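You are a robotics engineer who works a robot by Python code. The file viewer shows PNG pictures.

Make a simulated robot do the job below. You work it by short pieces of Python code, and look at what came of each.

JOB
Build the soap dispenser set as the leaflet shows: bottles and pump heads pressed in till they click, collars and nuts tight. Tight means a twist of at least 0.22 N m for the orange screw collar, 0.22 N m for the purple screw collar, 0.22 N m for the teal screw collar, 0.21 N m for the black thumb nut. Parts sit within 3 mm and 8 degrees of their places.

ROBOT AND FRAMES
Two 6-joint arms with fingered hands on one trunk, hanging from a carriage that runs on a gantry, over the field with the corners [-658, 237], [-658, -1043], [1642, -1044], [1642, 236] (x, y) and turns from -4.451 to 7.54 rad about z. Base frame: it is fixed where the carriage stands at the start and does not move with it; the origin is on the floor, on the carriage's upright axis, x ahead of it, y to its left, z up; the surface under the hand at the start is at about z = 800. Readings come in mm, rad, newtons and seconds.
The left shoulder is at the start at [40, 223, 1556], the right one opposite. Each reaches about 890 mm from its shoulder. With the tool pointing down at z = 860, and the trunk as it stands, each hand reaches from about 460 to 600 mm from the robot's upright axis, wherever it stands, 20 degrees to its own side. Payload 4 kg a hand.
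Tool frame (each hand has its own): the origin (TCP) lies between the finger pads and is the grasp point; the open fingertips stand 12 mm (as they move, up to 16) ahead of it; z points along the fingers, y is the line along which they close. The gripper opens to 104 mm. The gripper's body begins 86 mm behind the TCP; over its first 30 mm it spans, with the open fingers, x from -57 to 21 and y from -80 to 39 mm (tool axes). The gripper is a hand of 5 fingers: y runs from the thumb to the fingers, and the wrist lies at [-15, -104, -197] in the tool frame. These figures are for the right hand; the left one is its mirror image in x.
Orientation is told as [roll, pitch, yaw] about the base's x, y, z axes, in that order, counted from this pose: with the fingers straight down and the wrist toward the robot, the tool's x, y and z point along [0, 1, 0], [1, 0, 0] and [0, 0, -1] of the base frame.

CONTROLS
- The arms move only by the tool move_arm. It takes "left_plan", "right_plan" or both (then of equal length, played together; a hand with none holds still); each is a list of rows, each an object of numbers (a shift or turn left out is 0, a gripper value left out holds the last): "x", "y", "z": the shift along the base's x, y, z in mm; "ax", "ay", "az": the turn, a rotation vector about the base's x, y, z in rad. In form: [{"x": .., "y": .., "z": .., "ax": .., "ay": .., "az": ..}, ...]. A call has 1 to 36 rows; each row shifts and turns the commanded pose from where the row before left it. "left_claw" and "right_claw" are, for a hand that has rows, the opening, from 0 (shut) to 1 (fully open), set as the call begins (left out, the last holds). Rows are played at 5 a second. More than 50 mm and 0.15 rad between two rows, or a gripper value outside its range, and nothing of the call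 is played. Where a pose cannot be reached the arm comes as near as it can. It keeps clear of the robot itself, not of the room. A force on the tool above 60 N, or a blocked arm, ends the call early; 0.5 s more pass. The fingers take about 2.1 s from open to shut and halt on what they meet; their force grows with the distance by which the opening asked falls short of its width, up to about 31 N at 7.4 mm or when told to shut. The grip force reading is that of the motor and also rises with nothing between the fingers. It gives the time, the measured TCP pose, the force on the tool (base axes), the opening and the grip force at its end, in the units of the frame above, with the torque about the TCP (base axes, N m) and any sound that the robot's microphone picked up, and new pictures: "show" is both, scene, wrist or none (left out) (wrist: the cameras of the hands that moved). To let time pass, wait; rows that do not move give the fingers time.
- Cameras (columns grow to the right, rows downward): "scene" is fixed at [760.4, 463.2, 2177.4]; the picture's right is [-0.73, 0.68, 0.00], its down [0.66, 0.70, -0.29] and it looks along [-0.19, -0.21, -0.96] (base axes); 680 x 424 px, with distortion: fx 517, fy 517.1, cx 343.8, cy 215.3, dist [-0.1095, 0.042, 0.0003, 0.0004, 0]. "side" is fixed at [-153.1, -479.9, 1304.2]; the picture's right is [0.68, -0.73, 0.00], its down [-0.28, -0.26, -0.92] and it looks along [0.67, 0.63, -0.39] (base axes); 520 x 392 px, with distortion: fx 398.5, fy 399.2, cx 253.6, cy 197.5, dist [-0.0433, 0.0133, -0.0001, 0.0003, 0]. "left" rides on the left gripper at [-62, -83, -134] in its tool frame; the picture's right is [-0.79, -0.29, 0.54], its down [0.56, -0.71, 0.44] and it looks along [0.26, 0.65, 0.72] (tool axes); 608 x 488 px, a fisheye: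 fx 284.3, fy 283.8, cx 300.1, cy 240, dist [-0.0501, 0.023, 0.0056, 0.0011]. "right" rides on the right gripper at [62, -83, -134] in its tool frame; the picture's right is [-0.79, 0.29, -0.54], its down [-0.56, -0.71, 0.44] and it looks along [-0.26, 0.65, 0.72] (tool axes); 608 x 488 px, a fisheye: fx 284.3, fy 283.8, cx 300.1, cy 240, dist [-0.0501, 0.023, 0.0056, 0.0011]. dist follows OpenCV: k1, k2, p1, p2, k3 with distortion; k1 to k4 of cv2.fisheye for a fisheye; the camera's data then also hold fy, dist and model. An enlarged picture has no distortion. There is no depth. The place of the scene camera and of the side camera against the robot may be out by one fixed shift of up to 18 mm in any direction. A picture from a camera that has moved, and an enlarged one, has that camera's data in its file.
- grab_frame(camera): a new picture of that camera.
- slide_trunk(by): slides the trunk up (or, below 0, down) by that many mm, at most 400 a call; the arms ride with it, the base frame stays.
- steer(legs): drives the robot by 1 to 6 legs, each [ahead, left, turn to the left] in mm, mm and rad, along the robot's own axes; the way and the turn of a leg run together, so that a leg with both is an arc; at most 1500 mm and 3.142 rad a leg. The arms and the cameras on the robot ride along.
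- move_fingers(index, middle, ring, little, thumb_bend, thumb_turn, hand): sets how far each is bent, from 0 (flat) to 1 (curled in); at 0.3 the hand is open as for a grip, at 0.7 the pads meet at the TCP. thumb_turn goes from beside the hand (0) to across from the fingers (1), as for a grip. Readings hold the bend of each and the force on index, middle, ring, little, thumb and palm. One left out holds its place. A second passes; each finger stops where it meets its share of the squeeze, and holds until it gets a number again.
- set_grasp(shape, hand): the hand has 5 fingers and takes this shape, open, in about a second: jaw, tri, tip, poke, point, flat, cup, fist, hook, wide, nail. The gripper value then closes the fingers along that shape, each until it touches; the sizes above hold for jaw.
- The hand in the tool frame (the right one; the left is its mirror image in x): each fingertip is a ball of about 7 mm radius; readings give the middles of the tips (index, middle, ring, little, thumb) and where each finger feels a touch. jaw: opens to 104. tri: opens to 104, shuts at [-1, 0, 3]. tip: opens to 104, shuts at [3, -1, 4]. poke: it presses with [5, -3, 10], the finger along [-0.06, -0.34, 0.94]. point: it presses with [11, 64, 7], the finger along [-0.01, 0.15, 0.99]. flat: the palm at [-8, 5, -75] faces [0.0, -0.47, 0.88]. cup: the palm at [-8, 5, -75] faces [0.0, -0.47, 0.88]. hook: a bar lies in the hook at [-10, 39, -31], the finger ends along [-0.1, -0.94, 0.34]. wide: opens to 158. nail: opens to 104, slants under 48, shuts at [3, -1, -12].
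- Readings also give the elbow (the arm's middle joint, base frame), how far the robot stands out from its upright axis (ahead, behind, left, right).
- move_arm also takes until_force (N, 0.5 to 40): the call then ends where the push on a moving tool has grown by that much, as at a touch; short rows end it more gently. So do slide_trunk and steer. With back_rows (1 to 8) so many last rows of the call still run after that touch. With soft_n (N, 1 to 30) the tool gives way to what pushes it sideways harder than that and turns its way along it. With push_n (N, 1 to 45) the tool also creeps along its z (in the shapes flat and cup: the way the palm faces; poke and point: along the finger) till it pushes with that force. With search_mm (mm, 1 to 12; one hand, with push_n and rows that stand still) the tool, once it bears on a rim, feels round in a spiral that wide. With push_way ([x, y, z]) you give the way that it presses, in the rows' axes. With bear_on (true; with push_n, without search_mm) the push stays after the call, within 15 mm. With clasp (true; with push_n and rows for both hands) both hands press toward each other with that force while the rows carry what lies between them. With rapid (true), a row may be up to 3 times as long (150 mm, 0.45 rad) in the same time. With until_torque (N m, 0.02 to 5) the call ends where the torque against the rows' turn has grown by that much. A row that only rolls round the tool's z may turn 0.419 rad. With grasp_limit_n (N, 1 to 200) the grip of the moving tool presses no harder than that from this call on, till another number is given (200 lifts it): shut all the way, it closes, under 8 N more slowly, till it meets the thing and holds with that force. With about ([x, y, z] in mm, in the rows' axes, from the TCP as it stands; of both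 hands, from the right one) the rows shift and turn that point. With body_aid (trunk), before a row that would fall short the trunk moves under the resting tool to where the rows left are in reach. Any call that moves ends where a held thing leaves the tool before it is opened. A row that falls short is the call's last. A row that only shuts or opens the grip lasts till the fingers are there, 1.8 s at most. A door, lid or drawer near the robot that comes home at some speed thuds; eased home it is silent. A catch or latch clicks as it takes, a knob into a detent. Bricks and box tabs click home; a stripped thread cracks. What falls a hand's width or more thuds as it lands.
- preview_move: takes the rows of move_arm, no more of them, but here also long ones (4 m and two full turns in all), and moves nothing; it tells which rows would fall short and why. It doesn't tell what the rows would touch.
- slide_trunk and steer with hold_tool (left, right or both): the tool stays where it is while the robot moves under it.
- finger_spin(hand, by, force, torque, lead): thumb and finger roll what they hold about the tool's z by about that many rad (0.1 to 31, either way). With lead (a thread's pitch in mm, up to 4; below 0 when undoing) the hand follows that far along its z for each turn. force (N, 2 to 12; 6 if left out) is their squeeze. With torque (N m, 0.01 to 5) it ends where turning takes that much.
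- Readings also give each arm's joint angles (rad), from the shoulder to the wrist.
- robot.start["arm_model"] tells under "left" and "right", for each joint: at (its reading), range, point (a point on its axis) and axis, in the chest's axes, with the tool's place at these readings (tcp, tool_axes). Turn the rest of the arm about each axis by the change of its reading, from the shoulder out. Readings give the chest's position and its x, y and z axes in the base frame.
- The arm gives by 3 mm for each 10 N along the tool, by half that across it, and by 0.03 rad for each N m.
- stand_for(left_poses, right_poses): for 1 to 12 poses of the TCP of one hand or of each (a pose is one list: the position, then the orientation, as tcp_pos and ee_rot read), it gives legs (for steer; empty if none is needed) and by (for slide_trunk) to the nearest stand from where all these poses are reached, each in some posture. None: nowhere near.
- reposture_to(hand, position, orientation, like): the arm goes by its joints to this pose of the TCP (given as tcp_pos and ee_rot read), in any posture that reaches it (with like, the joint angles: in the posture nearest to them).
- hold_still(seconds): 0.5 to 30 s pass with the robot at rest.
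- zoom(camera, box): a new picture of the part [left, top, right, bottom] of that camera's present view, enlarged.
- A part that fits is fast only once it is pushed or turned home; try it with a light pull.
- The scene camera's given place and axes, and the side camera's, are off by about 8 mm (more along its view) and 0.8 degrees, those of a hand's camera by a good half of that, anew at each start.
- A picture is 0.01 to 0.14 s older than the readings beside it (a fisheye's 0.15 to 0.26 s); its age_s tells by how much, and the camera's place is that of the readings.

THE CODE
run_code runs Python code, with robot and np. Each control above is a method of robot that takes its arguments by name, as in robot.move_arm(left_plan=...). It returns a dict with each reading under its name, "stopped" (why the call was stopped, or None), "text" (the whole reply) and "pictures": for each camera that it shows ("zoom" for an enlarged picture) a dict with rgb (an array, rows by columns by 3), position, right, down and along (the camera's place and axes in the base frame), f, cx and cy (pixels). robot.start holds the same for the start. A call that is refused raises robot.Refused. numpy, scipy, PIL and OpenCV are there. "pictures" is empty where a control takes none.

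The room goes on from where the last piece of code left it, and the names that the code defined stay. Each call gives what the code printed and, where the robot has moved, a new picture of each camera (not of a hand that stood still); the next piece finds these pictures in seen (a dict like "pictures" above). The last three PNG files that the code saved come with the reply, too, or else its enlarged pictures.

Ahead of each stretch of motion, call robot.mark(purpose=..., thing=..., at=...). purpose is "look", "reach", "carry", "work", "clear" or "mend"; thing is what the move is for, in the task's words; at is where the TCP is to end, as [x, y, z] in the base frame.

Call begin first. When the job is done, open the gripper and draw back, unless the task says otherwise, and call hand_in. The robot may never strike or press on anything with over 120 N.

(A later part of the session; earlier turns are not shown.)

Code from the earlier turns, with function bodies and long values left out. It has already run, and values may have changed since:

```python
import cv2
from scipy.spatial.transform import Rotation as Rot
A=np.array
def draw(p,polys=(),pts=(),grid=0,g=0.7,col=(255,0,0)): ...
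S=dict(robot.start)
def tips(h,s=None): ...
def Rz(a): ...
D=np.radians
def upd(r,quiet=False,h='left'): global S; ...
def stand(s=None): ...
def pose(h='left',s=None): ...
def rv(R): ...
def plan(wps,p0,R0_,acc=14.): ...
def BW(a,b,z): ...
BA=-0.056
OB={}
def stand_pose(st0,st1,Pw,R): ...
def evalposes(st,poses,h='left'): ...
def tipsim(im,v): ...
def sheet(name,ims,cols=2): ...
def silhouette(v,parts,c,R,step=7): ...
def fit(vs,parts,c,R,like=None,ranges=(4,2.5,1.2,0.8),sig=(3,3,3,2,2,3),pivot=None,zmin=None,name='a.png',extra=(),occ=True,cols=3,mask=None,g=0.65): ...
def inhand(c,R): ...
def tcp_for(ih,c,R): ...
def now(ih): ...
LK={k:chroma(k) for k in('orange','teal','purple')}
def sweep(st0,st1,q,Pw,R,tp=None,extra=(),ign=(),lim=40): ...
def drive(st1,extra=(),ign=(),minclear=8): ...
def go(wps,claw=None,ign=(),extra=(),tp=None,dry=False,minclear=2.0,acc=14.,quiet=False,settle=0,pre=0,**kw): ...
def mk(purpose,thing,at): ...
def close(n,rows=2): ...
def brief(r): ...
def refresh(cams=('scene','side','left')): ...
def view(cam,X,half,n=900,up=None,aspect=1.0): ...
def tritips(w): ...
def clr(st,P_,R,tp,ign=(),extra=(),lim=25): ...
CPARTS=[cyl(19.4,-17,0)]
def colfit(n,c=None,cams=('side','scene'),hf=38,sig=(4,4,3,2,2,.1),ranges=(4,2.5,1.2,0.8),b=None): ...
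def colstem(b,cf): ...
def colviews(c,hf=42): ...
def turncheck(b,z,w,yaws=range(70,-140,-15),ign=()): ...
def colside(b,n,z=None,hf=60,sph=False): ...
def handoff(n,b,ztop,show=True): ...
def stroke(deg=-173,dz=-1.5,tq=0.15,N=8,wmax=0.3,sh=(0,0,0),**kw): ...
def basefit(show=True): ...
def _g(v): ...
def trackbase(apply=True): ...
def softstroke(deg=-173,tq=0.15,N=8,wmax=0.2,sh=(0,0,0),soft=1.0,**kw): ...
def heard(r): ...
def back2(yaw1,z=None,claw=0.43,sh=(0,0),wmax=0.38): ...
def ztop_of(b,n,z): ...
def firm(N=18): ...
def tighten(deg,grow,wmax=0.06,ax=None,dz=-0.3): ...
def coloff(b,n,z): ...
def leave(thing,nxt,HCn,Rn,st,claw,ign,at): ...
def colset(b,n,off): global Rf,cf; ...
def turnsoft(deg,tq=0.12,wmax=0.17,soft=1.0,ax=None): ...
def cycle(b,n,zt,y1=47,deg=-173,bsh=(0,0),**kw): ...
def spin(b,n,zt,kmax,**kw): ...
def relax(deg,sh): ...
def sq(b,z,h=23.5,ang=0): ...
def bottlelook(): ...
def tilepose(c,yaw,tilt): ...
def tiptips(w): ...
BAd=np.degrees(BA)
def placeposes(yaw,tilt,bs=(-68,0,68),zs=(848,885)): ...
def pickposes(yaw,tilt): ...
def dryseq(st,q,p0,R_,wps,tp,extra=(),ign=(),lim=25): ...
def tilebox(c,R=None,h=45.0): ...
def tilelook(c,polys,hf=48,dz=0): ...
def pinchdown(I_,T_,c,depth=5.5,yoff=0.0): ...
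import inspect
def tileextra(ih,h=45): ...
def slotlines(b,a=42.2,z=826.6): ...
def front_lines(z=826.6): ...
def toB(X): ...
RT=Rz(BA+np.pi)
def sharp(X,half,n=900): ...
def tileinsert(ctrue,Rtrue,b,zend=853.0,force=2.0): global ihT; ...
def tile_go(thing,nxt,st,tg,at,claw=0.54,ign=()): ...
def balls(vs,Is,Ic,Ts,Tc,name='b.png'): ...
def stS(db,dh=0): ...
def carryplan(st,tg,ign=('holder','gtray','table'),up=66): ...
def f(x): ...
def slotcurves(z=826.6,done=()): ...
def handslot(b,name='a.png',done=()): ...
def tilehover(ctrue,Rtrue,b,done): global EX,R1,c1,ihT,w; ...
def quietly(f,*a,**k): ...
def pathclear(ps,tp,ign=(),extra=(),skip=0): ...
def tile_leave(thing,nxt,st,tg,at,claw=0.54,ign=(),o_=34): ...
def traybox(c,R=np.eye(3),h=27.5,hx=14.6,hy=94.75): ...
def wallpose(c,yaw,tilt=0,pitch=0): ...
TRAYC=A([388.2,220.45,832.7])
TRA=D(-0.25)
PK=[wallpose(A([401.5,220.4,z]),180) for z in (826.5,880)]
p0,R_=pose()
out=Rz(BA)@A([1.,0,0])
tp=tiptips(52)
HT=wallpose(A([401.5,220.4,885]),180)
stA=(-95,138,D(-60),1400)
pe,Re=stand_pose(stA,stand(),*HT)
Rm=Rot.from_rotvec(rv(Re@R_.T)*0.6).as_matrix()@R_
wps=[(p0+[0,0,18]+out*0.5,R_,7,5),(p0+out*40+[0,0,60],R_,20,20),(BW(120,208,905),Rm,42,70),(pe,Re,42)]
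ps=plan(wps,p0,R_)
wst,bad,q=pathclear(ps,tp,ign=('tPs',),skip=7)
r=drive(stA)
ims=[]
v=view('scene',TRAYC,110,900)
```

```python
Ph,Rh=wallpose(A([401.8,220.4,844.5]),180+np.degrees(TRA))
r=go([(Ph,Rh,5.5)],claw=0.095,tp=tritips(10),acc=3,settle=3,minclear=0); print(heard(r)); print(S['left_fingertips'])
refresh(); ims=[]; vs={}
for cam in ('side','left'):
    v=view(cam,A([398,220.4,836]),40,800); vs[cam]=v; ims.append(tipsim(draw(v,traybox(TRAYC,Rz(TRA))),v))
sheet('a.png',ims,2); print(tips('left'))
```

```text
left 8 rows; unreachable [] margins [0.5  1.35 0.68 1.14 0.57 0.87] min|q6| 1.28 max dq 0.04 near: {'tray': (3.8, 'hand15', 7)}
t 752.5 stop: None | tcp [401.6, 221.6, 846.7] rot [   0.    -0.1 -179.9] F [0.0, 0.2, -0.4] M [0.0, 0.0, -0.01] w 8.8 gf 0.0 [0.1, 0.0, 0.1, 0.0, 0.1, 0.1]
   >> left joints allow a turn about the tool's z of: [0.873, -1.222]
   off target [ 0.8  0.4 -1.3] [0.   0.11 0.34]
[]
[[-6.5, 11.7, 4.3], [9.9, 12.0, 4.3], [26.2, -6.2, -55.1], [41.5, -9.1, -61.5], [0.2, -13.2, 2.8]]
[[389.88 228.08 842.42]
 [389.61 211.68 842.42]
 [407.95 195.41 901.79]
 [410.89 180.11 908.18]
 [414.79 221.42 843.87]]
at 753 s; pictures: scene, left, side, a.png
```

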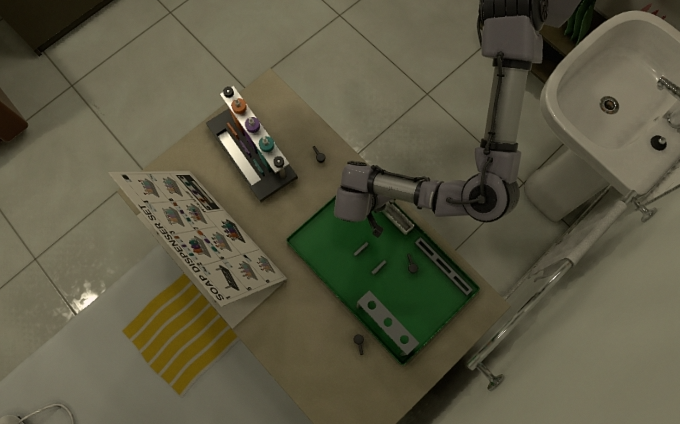

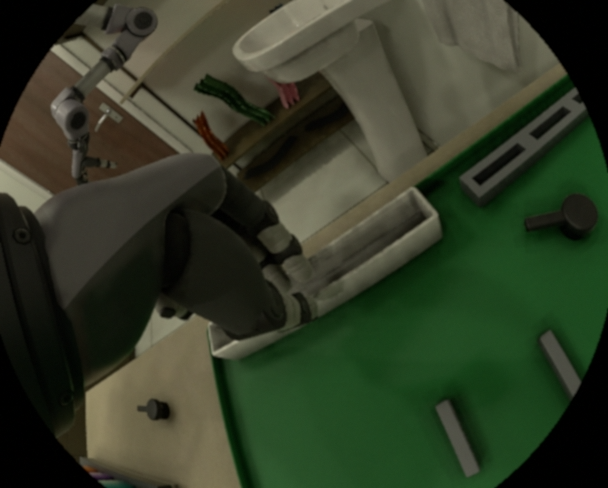

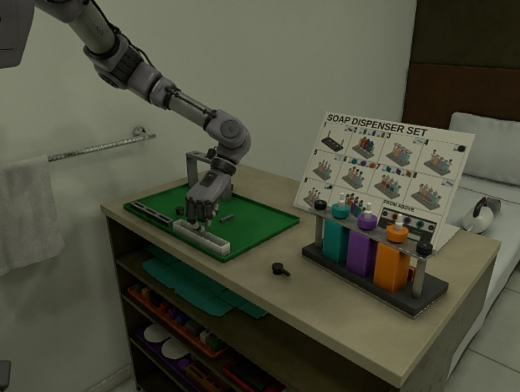

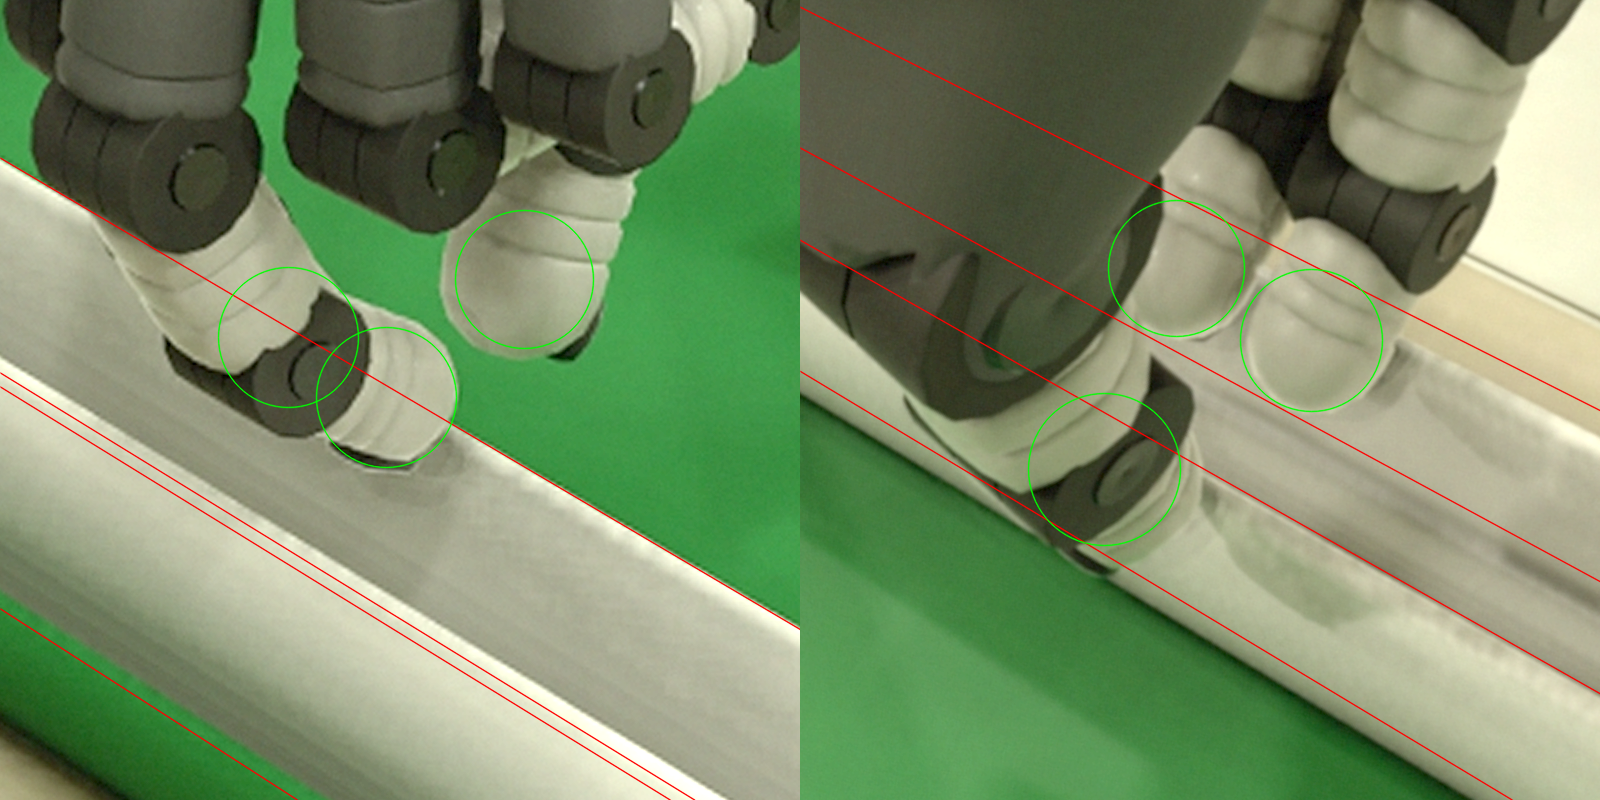

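```python
PIT=-7
print(clr(stand(),*wallpose(A([401.8,220.4,828]),180,0,PIT),tritips(9),lim=20))
PL=[wallpose(BW(83.7,0,z),BAd+180,0,PIT) for z in (835,870,900)]
for st in ((110,40,D(-82),1400),(130,60,D(-78),1400),(150,60,D(-80),1400),(100,0,D(-76),1400),(60,0,D(-72),1400),(120,-40,D(-72),1400)):
    print(np.round(st,2),evalposes(st,PL),stand_pose(st,stand(),*PL[2])[0])
print(clr((130,60,D(-78),1400),*PL[0],tritips(0),lim=30))
```

```text
(0.37, {'table': (18, 'hand27'), 'gtray': (14, 'hand27'), 'rim1': (20, 'hand15'), 'tray': (-11, 'hand15')})
[ 110.     40.     -1.43 1400.  ] [0.33 0.36 0.39] [441.19 132.85 903.7 ]
[ 130.     60.     -1.36 1400.  ] [0.21 0.2  0.22] [426.82  70.41 903.7 ]
[ 150.    60.    -1.4 1400. ] [0.27 0.29 0.31] [410.02  81.71 903.7 ]
[ 100.      0.     -1.33 1400.  ] [0.23 0.25 0.28] [436.44 118.28 903.7 ]
[  60.      0.     -1.26 1400.  ] [0.1  0.08 0.07] [473.    89.77 903.7 ]
[ 120.    -40.     -1.26 1400.  ] [0.22 0.24 0.28] [405.97 116.36 903.7 ]
(0.21, {'table': (26, 'hand27'), 'base': (0, 'hand27'), 'purple': (17, 'hand17'), 'purpleN': (27, 'hand17'), 'tOs': (30, 'hand21'), 'tPs': (8, 'hand16')})
at 753 s; pictures: none, as the robot has not moved
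```

```python
P1,R1=wallpose(A([402.0,220.4,838]),180+np.degrees(TRA),0,PIT); P2,_=wallpose(A([402.0,220.4,827.8]),180+np.degrees(TRA),0,PIT)
r=go([(P1,R1,10,4),(P2,R1,2.5)],acc=5,minclear=-20,until_force=1.5,settle=2); brief(r)
refresh(); ims=[]; vs={}
for cam in ('side','left'):
    v=view(cam,A([398,220.4,832]),36,800); vs[cam]=v; ims.append(tipsim(draw(v,traybox(TRAYC,Rz(TRA))),v))
sheet('a.png',ims,2); print(tips('left'))
```

```text
left 9 rows; unreachable [] margins [0.66 1.28 0.83 1.3  0.37 0.76] min|q6| 1.48 max dq 0.04 near: {'tray': (-11.6, 'hand11', 8), 'gtray': (13.8, 'hand27', 8), 'rim1': (19.4, 'hand15', 8), 'table': (17.8, 'hand27', 8)}
t 755.0 stop: None | tcp [402.2, 221.1, 833.7] rot [ -0.1  -6.9 179.6] F [0.5, 0.9, 0.2] M [-0.01, 0.03, -0.02] w 8.8 gf 0.1 [0.0, 0.2, 0.0, 0.1, 0.1, 0.1]
   >> left joints allow a turn about the tool's z of: [0.698, -2.094]
   off target [ 0.76 -0.1   2.3 ] [ 0.06 -0.07 -0.13]
t 755.0 yaw 179.6 z 833.7 toolF [-0.9  -0.47 -0.26] Mz -0.02 w 8.8 [0.0, 0.2, 0.0, 0.1, 0.1, 0.1] |  []
[[390.11 227.68 830.85]
 [389.7  211.29 830.87]
 [415.94 194.65 887.69]
 [418.38 179.43 893.61]
 [414.96 220.82 829.33]]
at 755 s; pictures: scene, left, side, a.png
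```

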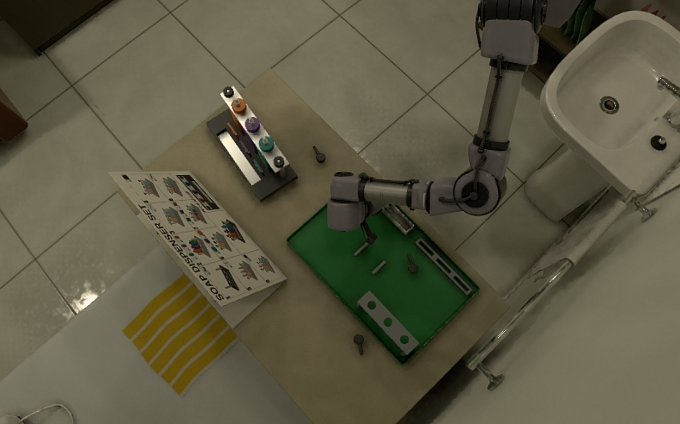

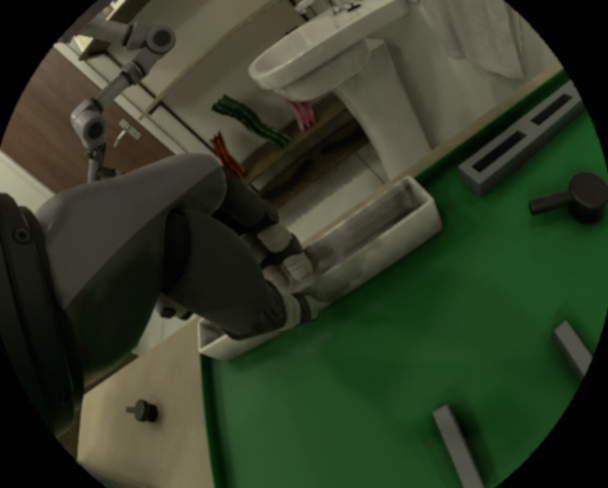

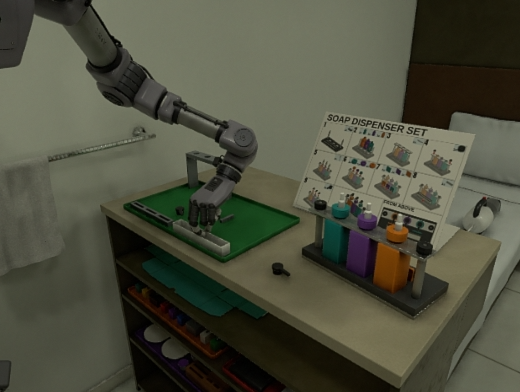

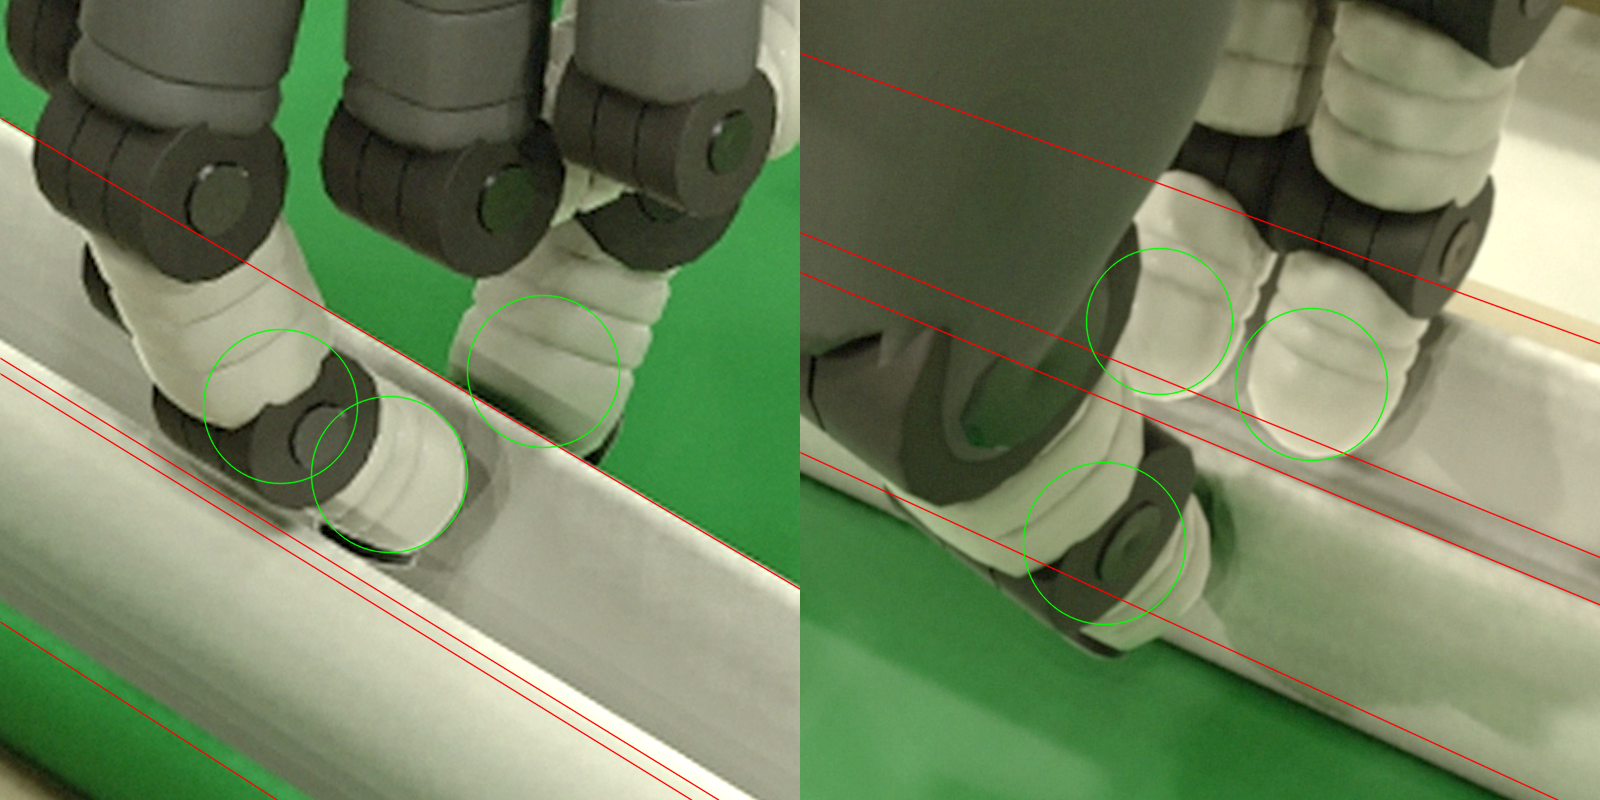

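```python
r=upd(robot.move_arm(left_plan=[{'z':-1.2},{'z':-1.1},{}],until_force=1.5)); brief(r)
r=close(14,rows=3); brief(r); print(S['left_fingertips'])
refresh(); ims=[]; vs={}
for cam in ('side','left'):
    v=view(cam,A([398,220.4,832]),36,800); vs[cam]=v; ims.append(tipsim(draw(v,traybox(TRAYC,Rz(TRA))),v))
sheet('a.png',ims,2); print(tips('left'))
v=view('side',TRAYC,90,800,aspect=1.3); sheet('b.png',[draw(v,traybox(TRAYC,Rz(TRA)))])
```

```text
t 756.1 stop: stopped in row 3 (left hand): the force on the tool changed by as much as was asked; the commanded pose now lies on the row's line, as far along as the tool got | tcp [400.8, 221.1, 831.3] rot [ -0.1  -6.9 179.6] F [-1.1, -0.8, 1.5] M [-0.04, 0.04, -0.01] w 8.4 gf 0.1 [0.0, 1.2, 0.1, 0.0, 0.0, 0.0]
   >> left joints allow a turn about the tool's z of: [0.698, -2.094] / stopped in row 3 (left hand): the force on the tool changed by as much as was asked; the commanded pose now lies on the row's line, as far along as the tool got
t 756.1 yaw 179.6 z 831.3 toolF [ 0.81  1.27 -1.36] Mz -0.01 w 8.4 [0.0, 1.2, 0.1, 0.0, 0.0, 0.0] | stopped in row 3 (left hand): the force on the tool changed by as much []
t 757.6 yaw 179.6 z 830.9 toolF [0.01 0.79 0.09] Mz -0.01 w 0.2 [6.6, 7.0, 0.0, 0.1, 13.8, 0.1] |  []
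[[-5.5, 7.8, 4.2], [10.6, 5.8, 3.8], [26.2, -7.2, -59.7], [41.7, -9.0, -66.6], [-0.1, -6.6, 3.0]]
[[392.49 226.55 827.64]
 [394.42 210.43 827.84]
 [414.77 194.83 889.37]
 [417.28 179.32 896.04]
 [406.9  221.05 827.14]]
at 758 s; pictures: scene, left, side, a.png, b.png
```

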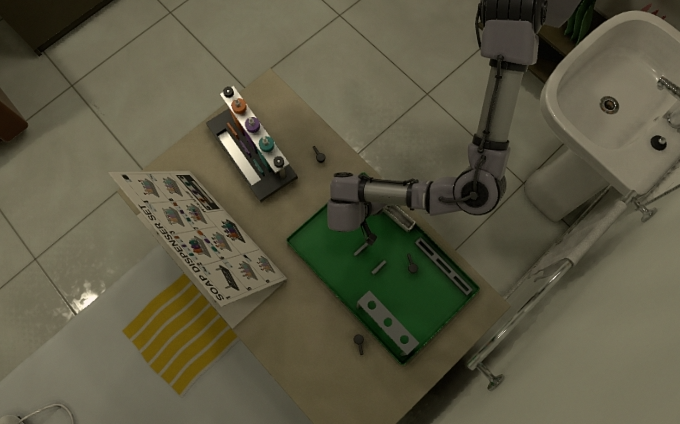

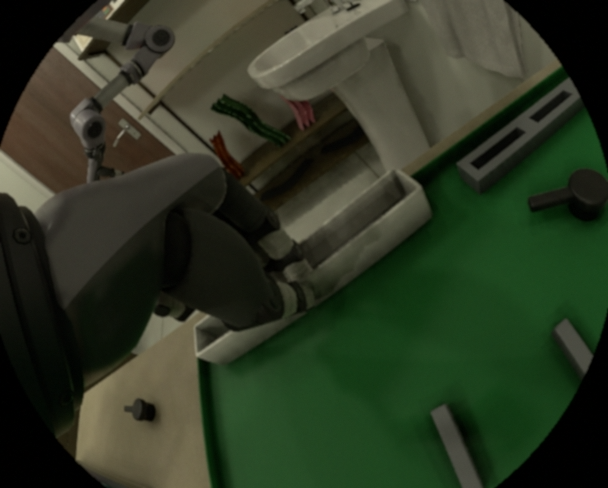

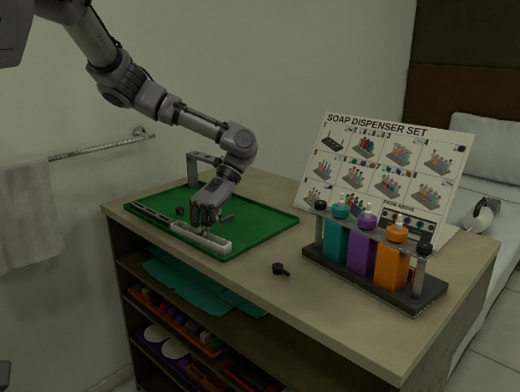

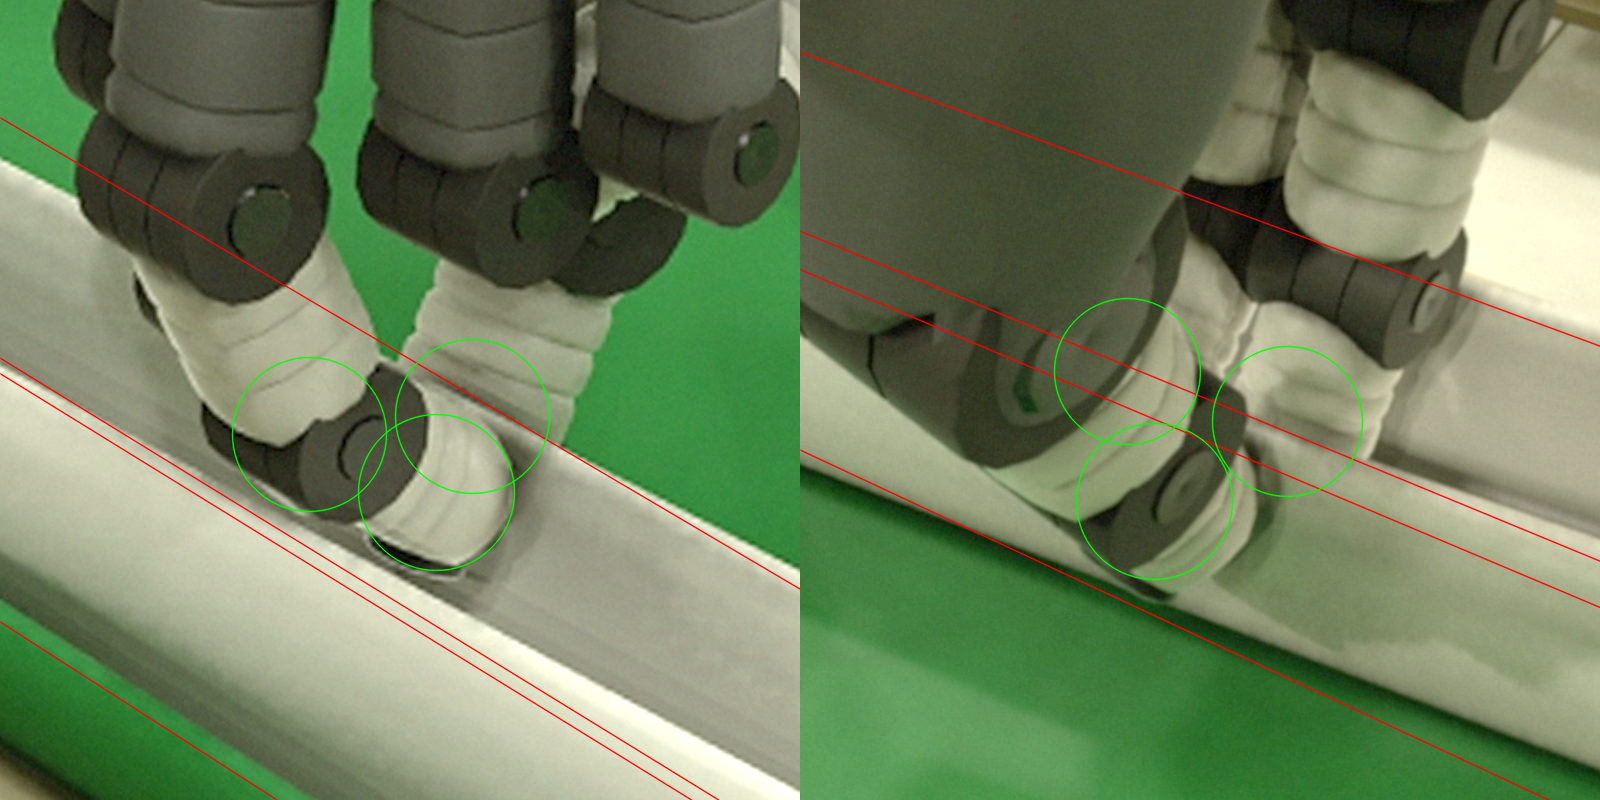

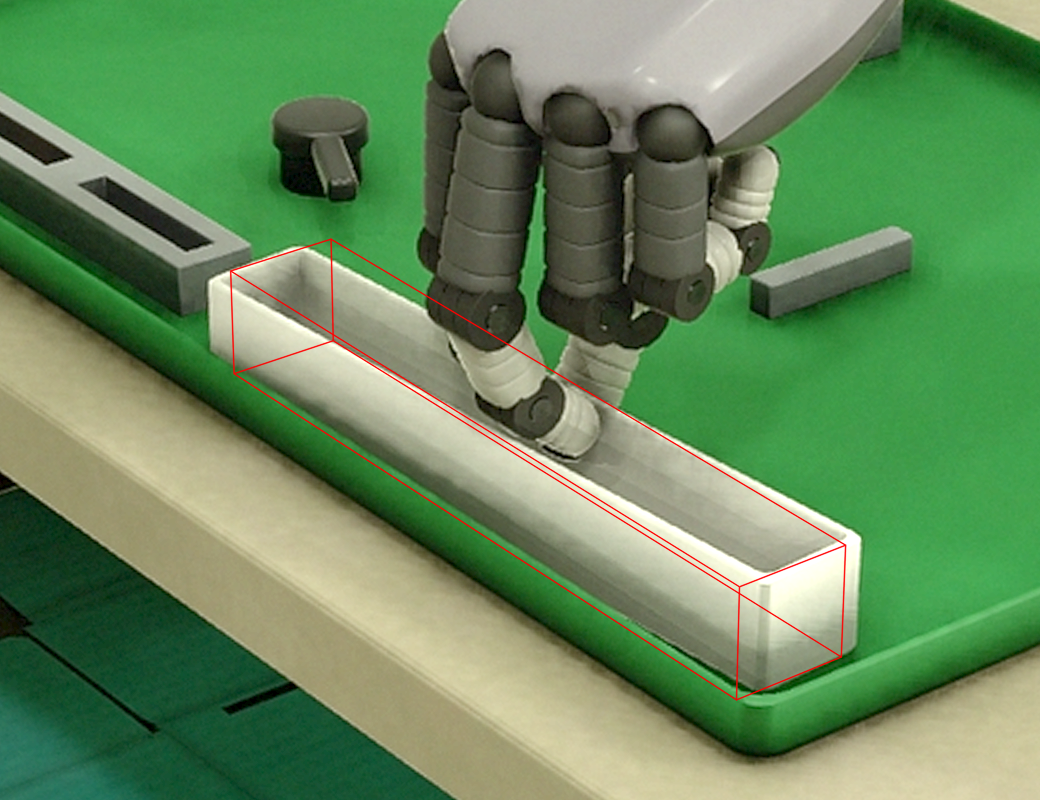

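```python
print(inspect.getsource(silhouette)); print(type(CPARTS),[np.shape(p) for p in CPARTS]); print(LK.keys())
def rbox(hx,hy,z0,z1,r=2.0):
    P=[]
    for sx,sy,a0 in ((1,1,0),(-1,1,90),(-1,-1,180),(1,-1,270)):
        for t in (0,30,60,90):
            for z in (z0,z1): P.append([sx*(hx-r)+r*np.cos(D(a0+t)),sy*(hy-r)+r*np.sin(D(a0+t)),z])
    return A(P)
TPARTS=[rbox(14.6,94.75,-27.5,0)]
def trayfit(c,R,cams=('side','scene'),name='a.png',like=None,sig=(4,4,3,3,3,4),ranges=(6,4,2.5,1.2,0.8),mask=None,hf=58):
    vs=[view(cam,c+R@A([0,dy,-12]),hf,560) for cam in cams for dy in (-52,52)]
    return fit(vs,TPARTS,c,R,like=like,sig=sig,ranges=ranges,name=name,cols=2 if len(cams)==2 else 3,mask=mask)
def whitish(rgb):
    x=cv2.GaussianBlur(rgb.astype(np.float32),(0,0),1.0); m=x.min(2); return np.clip(m/np.percentile(m,97)*1.8,0,1)
c,R=trayfit(A([386.5,219.5,833]),Rz(D(4.2)),like=whitish,mask=lambda v,Xm,Xw:(Xm[:,2]>-8)|(Xm[:,0]>-12))
```

```text
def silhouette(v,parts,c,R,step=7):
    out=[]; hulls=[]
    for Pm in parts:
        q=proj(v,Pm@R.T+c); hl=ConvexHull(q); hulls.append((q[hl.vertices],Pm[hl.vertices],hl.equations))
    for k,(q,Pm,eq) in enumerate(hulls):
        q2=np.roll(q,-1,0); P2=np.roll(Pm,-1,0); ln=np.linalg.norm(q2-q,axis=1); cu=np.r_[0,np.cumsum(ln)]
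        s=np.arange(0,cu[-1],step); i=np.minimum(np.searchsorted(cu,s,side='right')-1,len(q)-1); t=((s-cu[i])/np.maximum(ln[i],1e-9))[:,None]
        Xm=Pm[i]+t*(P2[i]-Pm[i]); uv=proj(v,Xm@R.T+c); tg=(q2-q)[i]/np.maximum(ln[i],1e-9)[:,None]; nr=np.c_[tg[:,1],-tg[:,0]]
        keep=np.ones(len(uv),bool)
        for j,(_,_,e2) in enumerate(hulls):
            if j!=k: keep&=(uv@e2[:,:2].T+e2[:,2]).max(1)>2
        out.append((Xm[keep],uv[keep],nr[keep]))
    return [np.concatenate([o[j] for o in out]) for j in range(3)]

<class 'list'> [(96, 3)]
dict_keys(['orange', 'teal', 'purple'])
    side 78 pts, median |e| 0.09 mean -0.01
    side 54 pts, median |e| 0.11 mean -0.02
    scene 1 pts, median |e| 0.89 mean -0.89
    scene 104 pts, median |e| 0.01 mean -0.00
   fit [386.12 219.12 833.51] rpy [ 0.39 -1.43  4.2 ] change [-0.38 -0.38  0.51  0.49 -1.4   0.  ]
at 758 s; pictures: a.png
```

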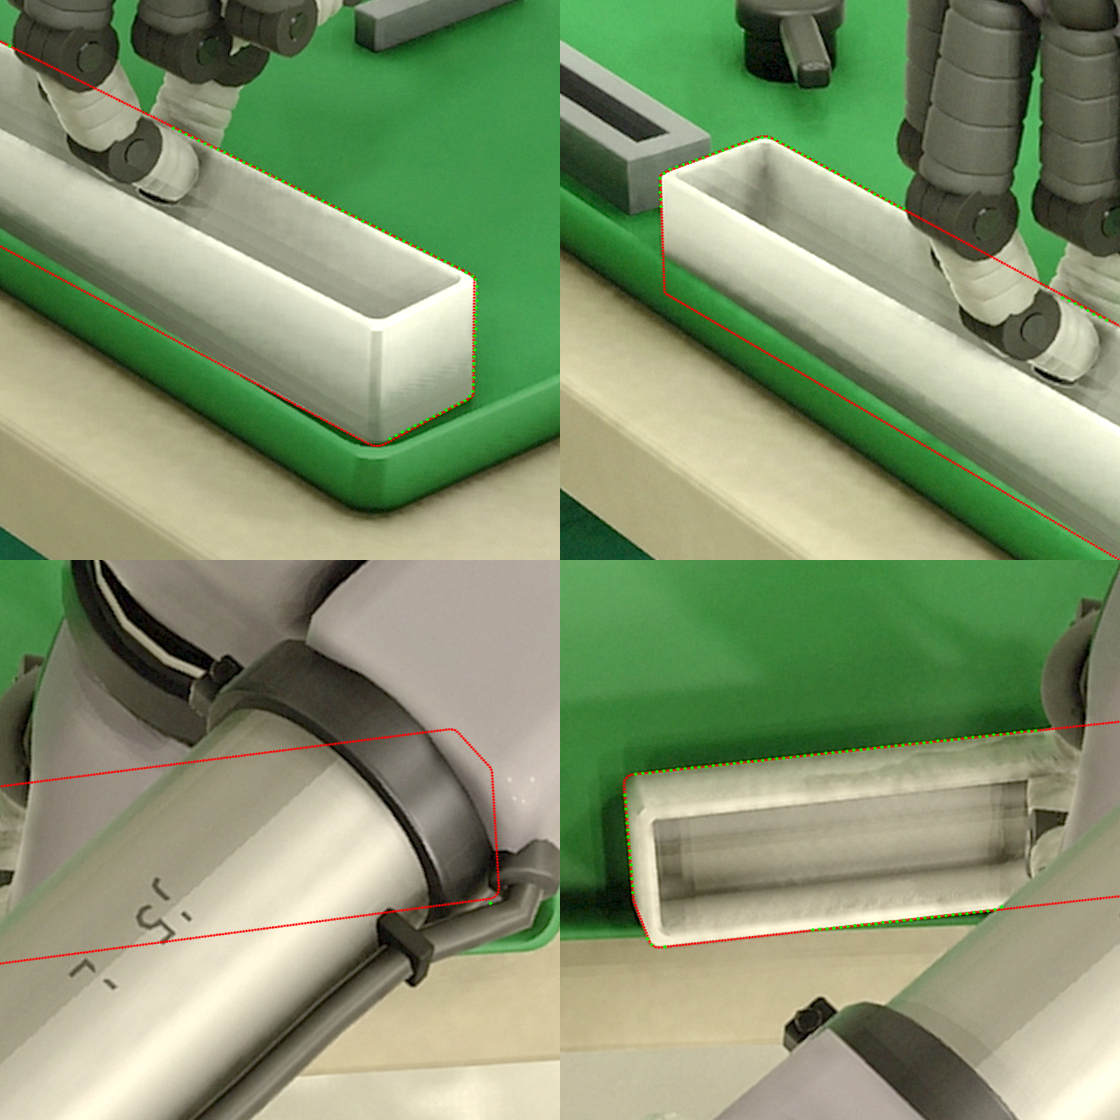

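```python
IH=inhand(c,R); OB.pop('tray',None)
def trayextra(ih): return [(ih[0]+ih[1]@A([x,y,z]),8.0) for x in (-7,7) for y in np.linspace(-87,87,11) for z in (-7,-20)]
EX=trayextra(IH); tp=A(S['left_fingertips']); RP=Rz(BA); p0,R_=pose()
res=[]
for stB in ((110,40,-82),(60,0,-82),(20,-20,-80),(0,0,-78),(40,-60,-78),(-20,-60,-76),(80,60,-86)):
    stB=(stB[0],stB[1],D(stB[2]),1400)
    e=evalposes(stB,[tcp_for(IH,BW(70.3,0,z),RP) for z in (838,870,895)])
    for a_,b_ in ((85,0),(110,40),(110,120)):
        tg=tcp_for(IH,BW(a_,b_,895),RP); pe,Re=stand_pose(stB,stand(),*tg)
        wps=[(p0+[1,0,25],R_,8,6),(p0+[6,0,60],R_,20,20),(pe,Re,36)]
        ps=plan(wps,p0,R_); wst,bad,q=pathclear(ps,tp,extra=EX,ign=('gtray','table','rim1','rim3','holder'),skip=4)
        print(np.round(stB,2),e,a_,b_,pe,wst,bad,round(quietly(sweep,stand(),stB,q,pe,Re,tp=tp,extra=EX),1))
```

```text
[ 110.     40.     -1.43 1400.  ] [0.25 0.27 0.3 ] 85 0 [457.14 136.98 892.12] (64.8, 'headA', 'held', 9) 0 -28.2
[ 110.     40.     -1.43 1400.  ] [0.25 0.27 0.3 ] 110 40 [471.27 181.99 892.12] (68.4, 'blk1', 'held', 8) 0 -5.9
[ 110.     40.     -1.43 1400.  ] [0.25 0.27 0.3 ] 110 120 [451.13 259.41 892.12] (61.1, 'headB', 'held', 8) 0 23.7
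[  60.      0.     -1.43 1400.  ] [0.25 0.28 0.31] 85 0 [488.45 192.83 892.12] (58.2, 'blk1', 'held', 8) 0 -11.3
[  60.      0.     -1.43 1400.  ] [0.25 0.28 0.31] 110 40 [502.58 237.84 892.12] (51.5, 'blk1', 'held', 9) 0 16.2
[  60.      0.     -1.43 1400.  ] [0.25 0.28 0.31] 110 120 [482.45 315.26 892.12] (43.7, 'headB', 'held', 8) 0 26.8
[  20.   -20.    -1.4 1400. ] [0.16 0.16 0.18] 85 0 [520.78 205.03 892.12] (51.1, 'blk1', 'held', 8) 0 -4.5
[  20.   -20.    -1.4 1400. ] [0.16 0.16 0.18] 110 40 [536.47 249.51 892.12] (50.8, 'blk1', 'held', 8) 0 24.1
[  20.   -20.    -1.4 1400. ] [0.16 0.16 0.18] 110 120 [519.06 327.59 892.12] (32.8, 'rack', 'hand29', 10) 0 26.8
[   0.      0.     -1.36 1400.  ] [-0.3   0.06  0.04] 85 0 [548.02 170.76 892.12] (50.9, 'blk1', 'held', 8) 0 -0.9
[   0.      0.     -1.36 1400.  ] [-0.3   0.06  0.04] 110 40 [565.25 214.67 892.12] (50.8, 'blk1', 'held', 8) 0 27.9
[   0.      0.     -1.36 1400.  ] [-0.3   0.06  0.04] 110 120 [550.57 293.31 892.12] (50.3, 'headB', 'held', 8) 0 26.8
[  40.    -60.     -1.36 1400.  ] [0.22 0.25 0.29] 85 0 [491.39 215.41 892.12] (54.1, 'blk1', 'held', 8) 0 -10.4
[  40.    -60.     -1.36 1400.  ] [0.22 0.25 0.29] 110 40 [508.62 259.32 892.12] (51.1, 'blk1', 'held', 9) 0 16.2
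[  40.    -60.     -1.36 1400.  ] [0.22 0.25 0.29] 110 120 [493.94 337.96 892.12] (43.6, 'headB', 'held', 8) 0 26.8
[ -20.    -60.     -1.33 1400.  ] [-0.3   0.06  0.04] 85 0 [551.45 211.58 892.12] (50.8, 'blk1', 'held', 8) 0 3.2
[ -20.    -60.     -1.33 1400.  ] [-0.3   0.06  0.04] 110 40 [570.2  254.86 892.12] (43.9, 'rleg1', 'held', 11) 1 29.9
[ -20.    -60.     -1.33 1400.  ] [-0.3   0.06  0.04] 110 120 [558.28 333.96 892.12] (16.6, 'rack', 'hand29', 11) 1 16.6
[  80.    60.    -1.5 1400. ] [0.26 0.29 0.32] 85 0 [491.49 170.54 892.12] (62.1, 'blk1', 'held', 9) 0 -8.4
[  80.    60.    -1.5 1400. ] [0.26 0.29 0.32] 110 40 [502.45 216.42 892.12] (52.9, 'blk1', 'held', 9) 0 16.6
[  80.    60.    -1.5 1400. ] [0.26 0.29 0.32] 110 120 [476.97 292.25 892.12] (44.8, 'headB', 'held', 9) 0 26.8
at 758 s; pictures: none, as the robot has not moved
```

```python
for stB in ((60,110,-86),(80,110,-84),(100,130,-86),(60,80,-86),(90,90,-84),(120,120,-84),(70,130,-90)):
    stB=(stB[0],stB[1],D(stB[2]),1400)
    e=evalposes(stB,[tcp_for(IH,BW(a_,b_,z),RP) for a_,b_,z in ((70.3,0,838),(70.3,0,870),(85,30,890),(112,125,895))])
    for a_,b_ in ((112,90),(112,125)):
        tg=tcp_for(IH,BW(a_,b_,895),RP); pe,Re=stand_pose(stB,stand(),*tg)
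        wps=[(p0+[1,0,25],R_,8,6),(p0+[6,0,60],R_,20,20),(pe,Re,36)]
        ps=plan(wps,p0,R_); wst,bad,q=pathclear(ps,tp,extra=EX,ign=('gtray','table','rim1','rim3','holder'),skip=4)
        print(np.round(stB,2),e,a_,b_,pe,wst,bad,round(quietly(sweep,stand(),stB,q,pe,Re,tp=tp,extra=EX),1))
```

```text
[  60.   110.    -1.5 1400. ] [0.11 0.14 0.16 0.23] 112 90 [528.35 228.32 892.12] (51.0, 'blk1', 'held', 8) 0 28.5
[  60.   110.    -1.5 1400. ] [0.11 0.14 0.16 0.23] 112 125 [517.2  261.5  892.12] (51.1, 'blk1', 'held', 8) 0 24.5
[  80.    110.     -1.47 1400.  ] [0.16 0.13 0.15 0.28] 112 90 [512.92 198.44 892.12] (51.6, 'blk1', 'held', 9) 0 24.0
[  80.    110.     -1.47 1400.  ] [0.16 0.13 0.15 0.28] 112 125 [502.93 231.99 892.12] (51.6, 'blk1', 'held', 9) 0 24.5
[ 100.   130.    -1.5 1400. ] [0.18 0.17 0.2  0.29] 112 90 [501.2  192.78 892.12] (55.0, 'blk1', 'held', 9) 0 22.1
[ 100.   130.    -1.5 1400. ] [0.18 0.17 0.2  0.29] 112 125 [490.05 225.96 892.12] (55.0, 'blk1', 'held', 8) 0 24.5
[  60.    80.    -1.5 1400. ] [0.19 0.19 0.23 0.23] 112 90 [515.17 255.27 892.12] (51.0, 'blk1', 'held', 8) 0 28.5
[  60.    80.    -1.5 1400. ] [0.19 0.19 0.23 0.23] 112 125 [504.02 288.45 892.12] (45.6, 'headB', 'held', 9) 0 24.5
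[  90.     90.     -1.47 1400.  ] [0.19 0.18 0.22 0.28] 112 90 [495.63 212.63 892.12] (54.4, 'blk1', 'held', 8) 0 21.5
[  90.     90.     -1.47 1400.  ] [0.19 0.18 0.22 0.28] 112 125 [485.65 246.17 892.12] (54.4, 'blk1', 'held', 8) 0 24.5
[ 120.    120.     -1.47 1400.  ] [0.18 0.16 0.2  0.32] 112 90 [480.47 173.   892.12] (66.5, 'blk1', 'held', 8) 0 6.5
[ 120.    120.     -1.47 1400.  ] [0.18 0.16 0.2  0.32] 112 125 [470.48 206.55 892.12] (66.5, 'blk1', 'held', 8) 0 21.8
[  70.    130.     -1.57 1400.  ] [0.15 0.2  0.24 0.23] 112 90 [521.79 249.09 892.12] (51.0, 'blk1', 'held', 8) 0 28.5
[  70.    130.     -1.57 1400.  ] [0.15 0.2  0.24 0.23] 112 125 [508.35 281.41 892.12] (48.9, 'headB', 'held', 9) 0 24.5
at 758 s; pictures: none, as the robot has not moved
```

```python
stB=(98,88,D(-86),1400)
print(evalposes(stB,[tcp_for(IH,BW(a_,b_,z),RP) for a_,b_,z in ((70.3,0,838),(70.3,0,870),(85,30,890),(114,110,897))]))
tg=tcp_for(IH,BW(114,110,897),RP); pe,Re=stand_pose(stB,stand(),*tg); print(pe)
wps=[(p0+[1.5,0,22],R_,7,6),(p0+[10,0,58],R_,16,22),(pe,Re,28)]
IG=('gtray','table','rim1','rim3','holder')
ps=plan(wps,p0,R_); wst,bad,q=pathclear(ps,tp,extra=EX,ign=IG,skip=4); mc=sweep(stand(),stB,q,pe,Re,tp=tp,extra=EX); assert mc>20 and not bad
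mk('carry','drip tray',tcp_for(IH,BW(70.3,0,838),RP)[0])
r=go(wps,tp=tp,extra=EX,ign=IG,acc=8,settle=2); brief(r); print(S['left_fingertips'])
refresh(); c,R=trayfit(*now(IH),like=whitish)
print(inhand(c,R)[0]-IH[0],np.degrees(rv(inhand(c,R)[1]@IH[1].T)))
```

```text
[0.24 0.25 0.31 0.27]
[480.07 250.99 894.12]
sweep [102.98 169.53  -0.45] near: {'postL': (36.2, 'l:held', 0.58), 'plate': (33.3, 'l:held', 0.58), 'tTs': (30.6, 'l:held', 0.75), 'leaflet': (25.5, 'l:hand3', 1.0)}
left 11 rows; unreachable [] margins [0.65 1.3  0.86 0.93 0.38 0.72] min|q6| 1.50 max dq 0.10 near: {}
t 760.4 stop: None | tcp [479.9, 251.7, 893.4] rot [   0.6   -8.2 -165.9] F [0.0, -0.5, -0.7] M [-0.02, -0.03, -0.01] w 0.2 gf 13.9 [6.4, 7.2, 0.0, 0.0, 13.6, 0.0]
   >> left joints allow a turn about the tool's z of: [1.047, -0.873]
   off target [-0.17  0.71 -0.72] [ 0.05 -0.01  0.14]
t 760.4 yaw -165.9 z 893.4 toolF [0.48 0.02 0.71] Mz -0.01 w 0.2 [6.4, 7.2, 0.0, 0.0, 13.6, 0.0] |  []
[[-5.5, 7.8, 4.2], [10.6, 5.8, 3.8], [26.6, -4.3, -64.5], [41.6, -7.5, -70.9], [0.3, -4.7, 1.6]]
    side 134 pts, median |e| 0.10 mean 0.01
    side 138 pts, median |e| 0.01 mean -0.00
    scene 30 pts, median |e| 0.09 mean -0.09
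    scene 79 pts, median |e| 0.10 mean -0.10
   fit [466.3  244.54 897.46] rpy [ 1.44  0.21 20.28] change [-0.01 -1.73  1.08  1.23  0.69  1.57]
[ 1.68  0.58 -0.99] [-0.35 -1.12 -1.75]
at 760 s; pictures: scene, left, side, a.png
```

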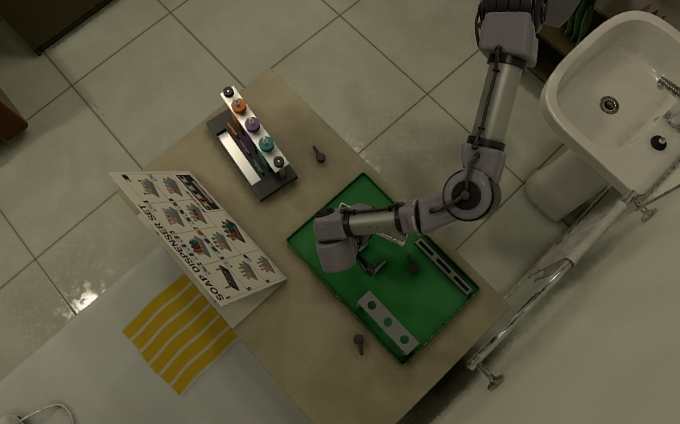

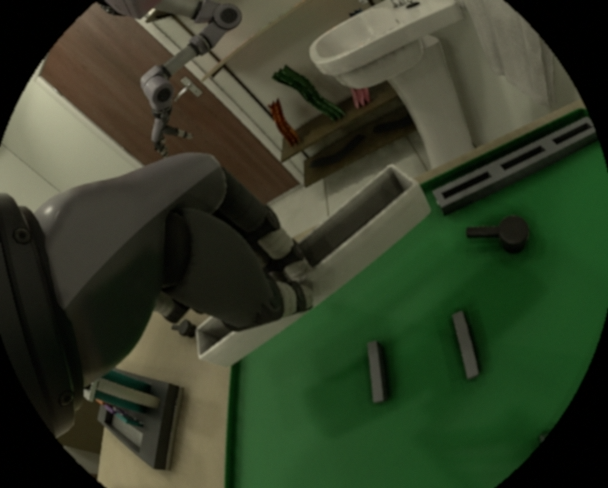

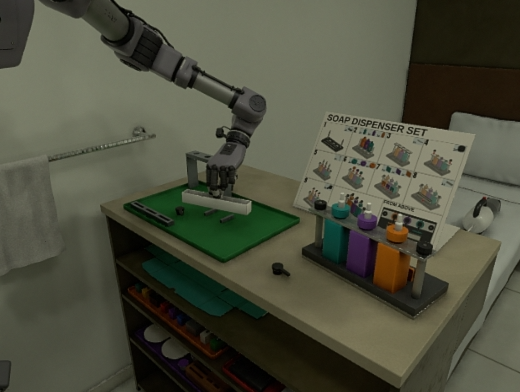

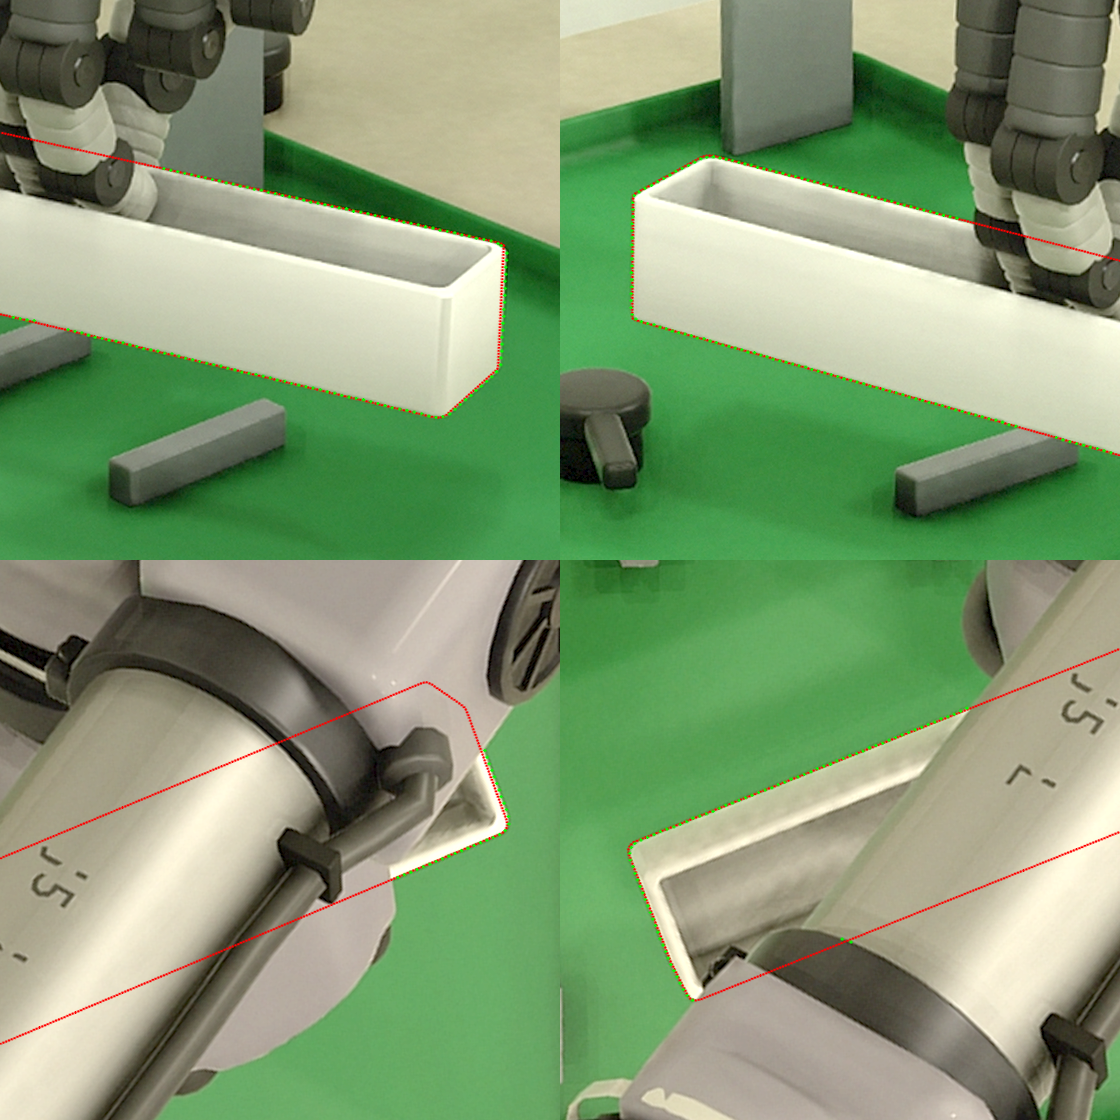

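```python
IH=inhand(c,R); EX=trayextra(IH); tp=A(S['left_fingertips'])
stB=(93,88,D(-86),1400)
r=drive(stB,extra=EX,minclear=22); print(heard(r))
refresh(); c,R=now(IH); print(toB(c),np.degrees(Rot.from_matrix(Rz(-BA)@R).as_euler('xyz')),S['left_fingertips'])
c,R=trayfit(c,R,like=None); print(toB(c),np.degrees(Rot.from_matrix(Rz(-BA)@R).as_euler('xyz')))
```

```text
sweep [101.51 164.7   -0.45] near: {'postL': (35.1, 'l:held', 0.58), 'plate': (34.0, 'l:held', 0.58), 'tTs': (28.1, 'l:held', 0.75), 'leaflet': (29.4, 'l:hand3', 1.0)}
t 762.4 stop: None | tcp [663.5, -49.9, 893.8] rot [  0.6  -8.1 168.9] F [0.5, 0.4, -0.1] M [-0.02, -0.01, -0.03] w 0.3 gf 13.4 [6.5, 7.2, 0.0, 0.0, 13.6, 0.0]
   stand [  94.1   89.6  -85.  1400.6]
[]
[112.78 118.83 897.84] [1.43 0.16 2.61] [[-5.5, 7.8, 4.2], [10.6, 5.8, 3.8], [26.6, -4.3, -64.5], [41.6, -7.5, -70.9], [0.3, -4.7, 1.6]]
    side 61 pts, median |e| 0.09 mean 0.01
    side 55 pts, median |e| 0.10 mean 0.00
    scene 20 pts, median |e| 0.23 mean -0.01
    scene 81 pts, median |e| 0.14 mean 0.03
   fit [648.22 -50.18 897.43] rpy [ 1.38  3.33 -4.77] change [ 0.08  0.42 -0.41  0.21  3.16  0.11]
[112.8  119.26 897.43] [1.38 3.33 2.71]
at 762 s; pictures: scene, right, left, side, a.png
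```

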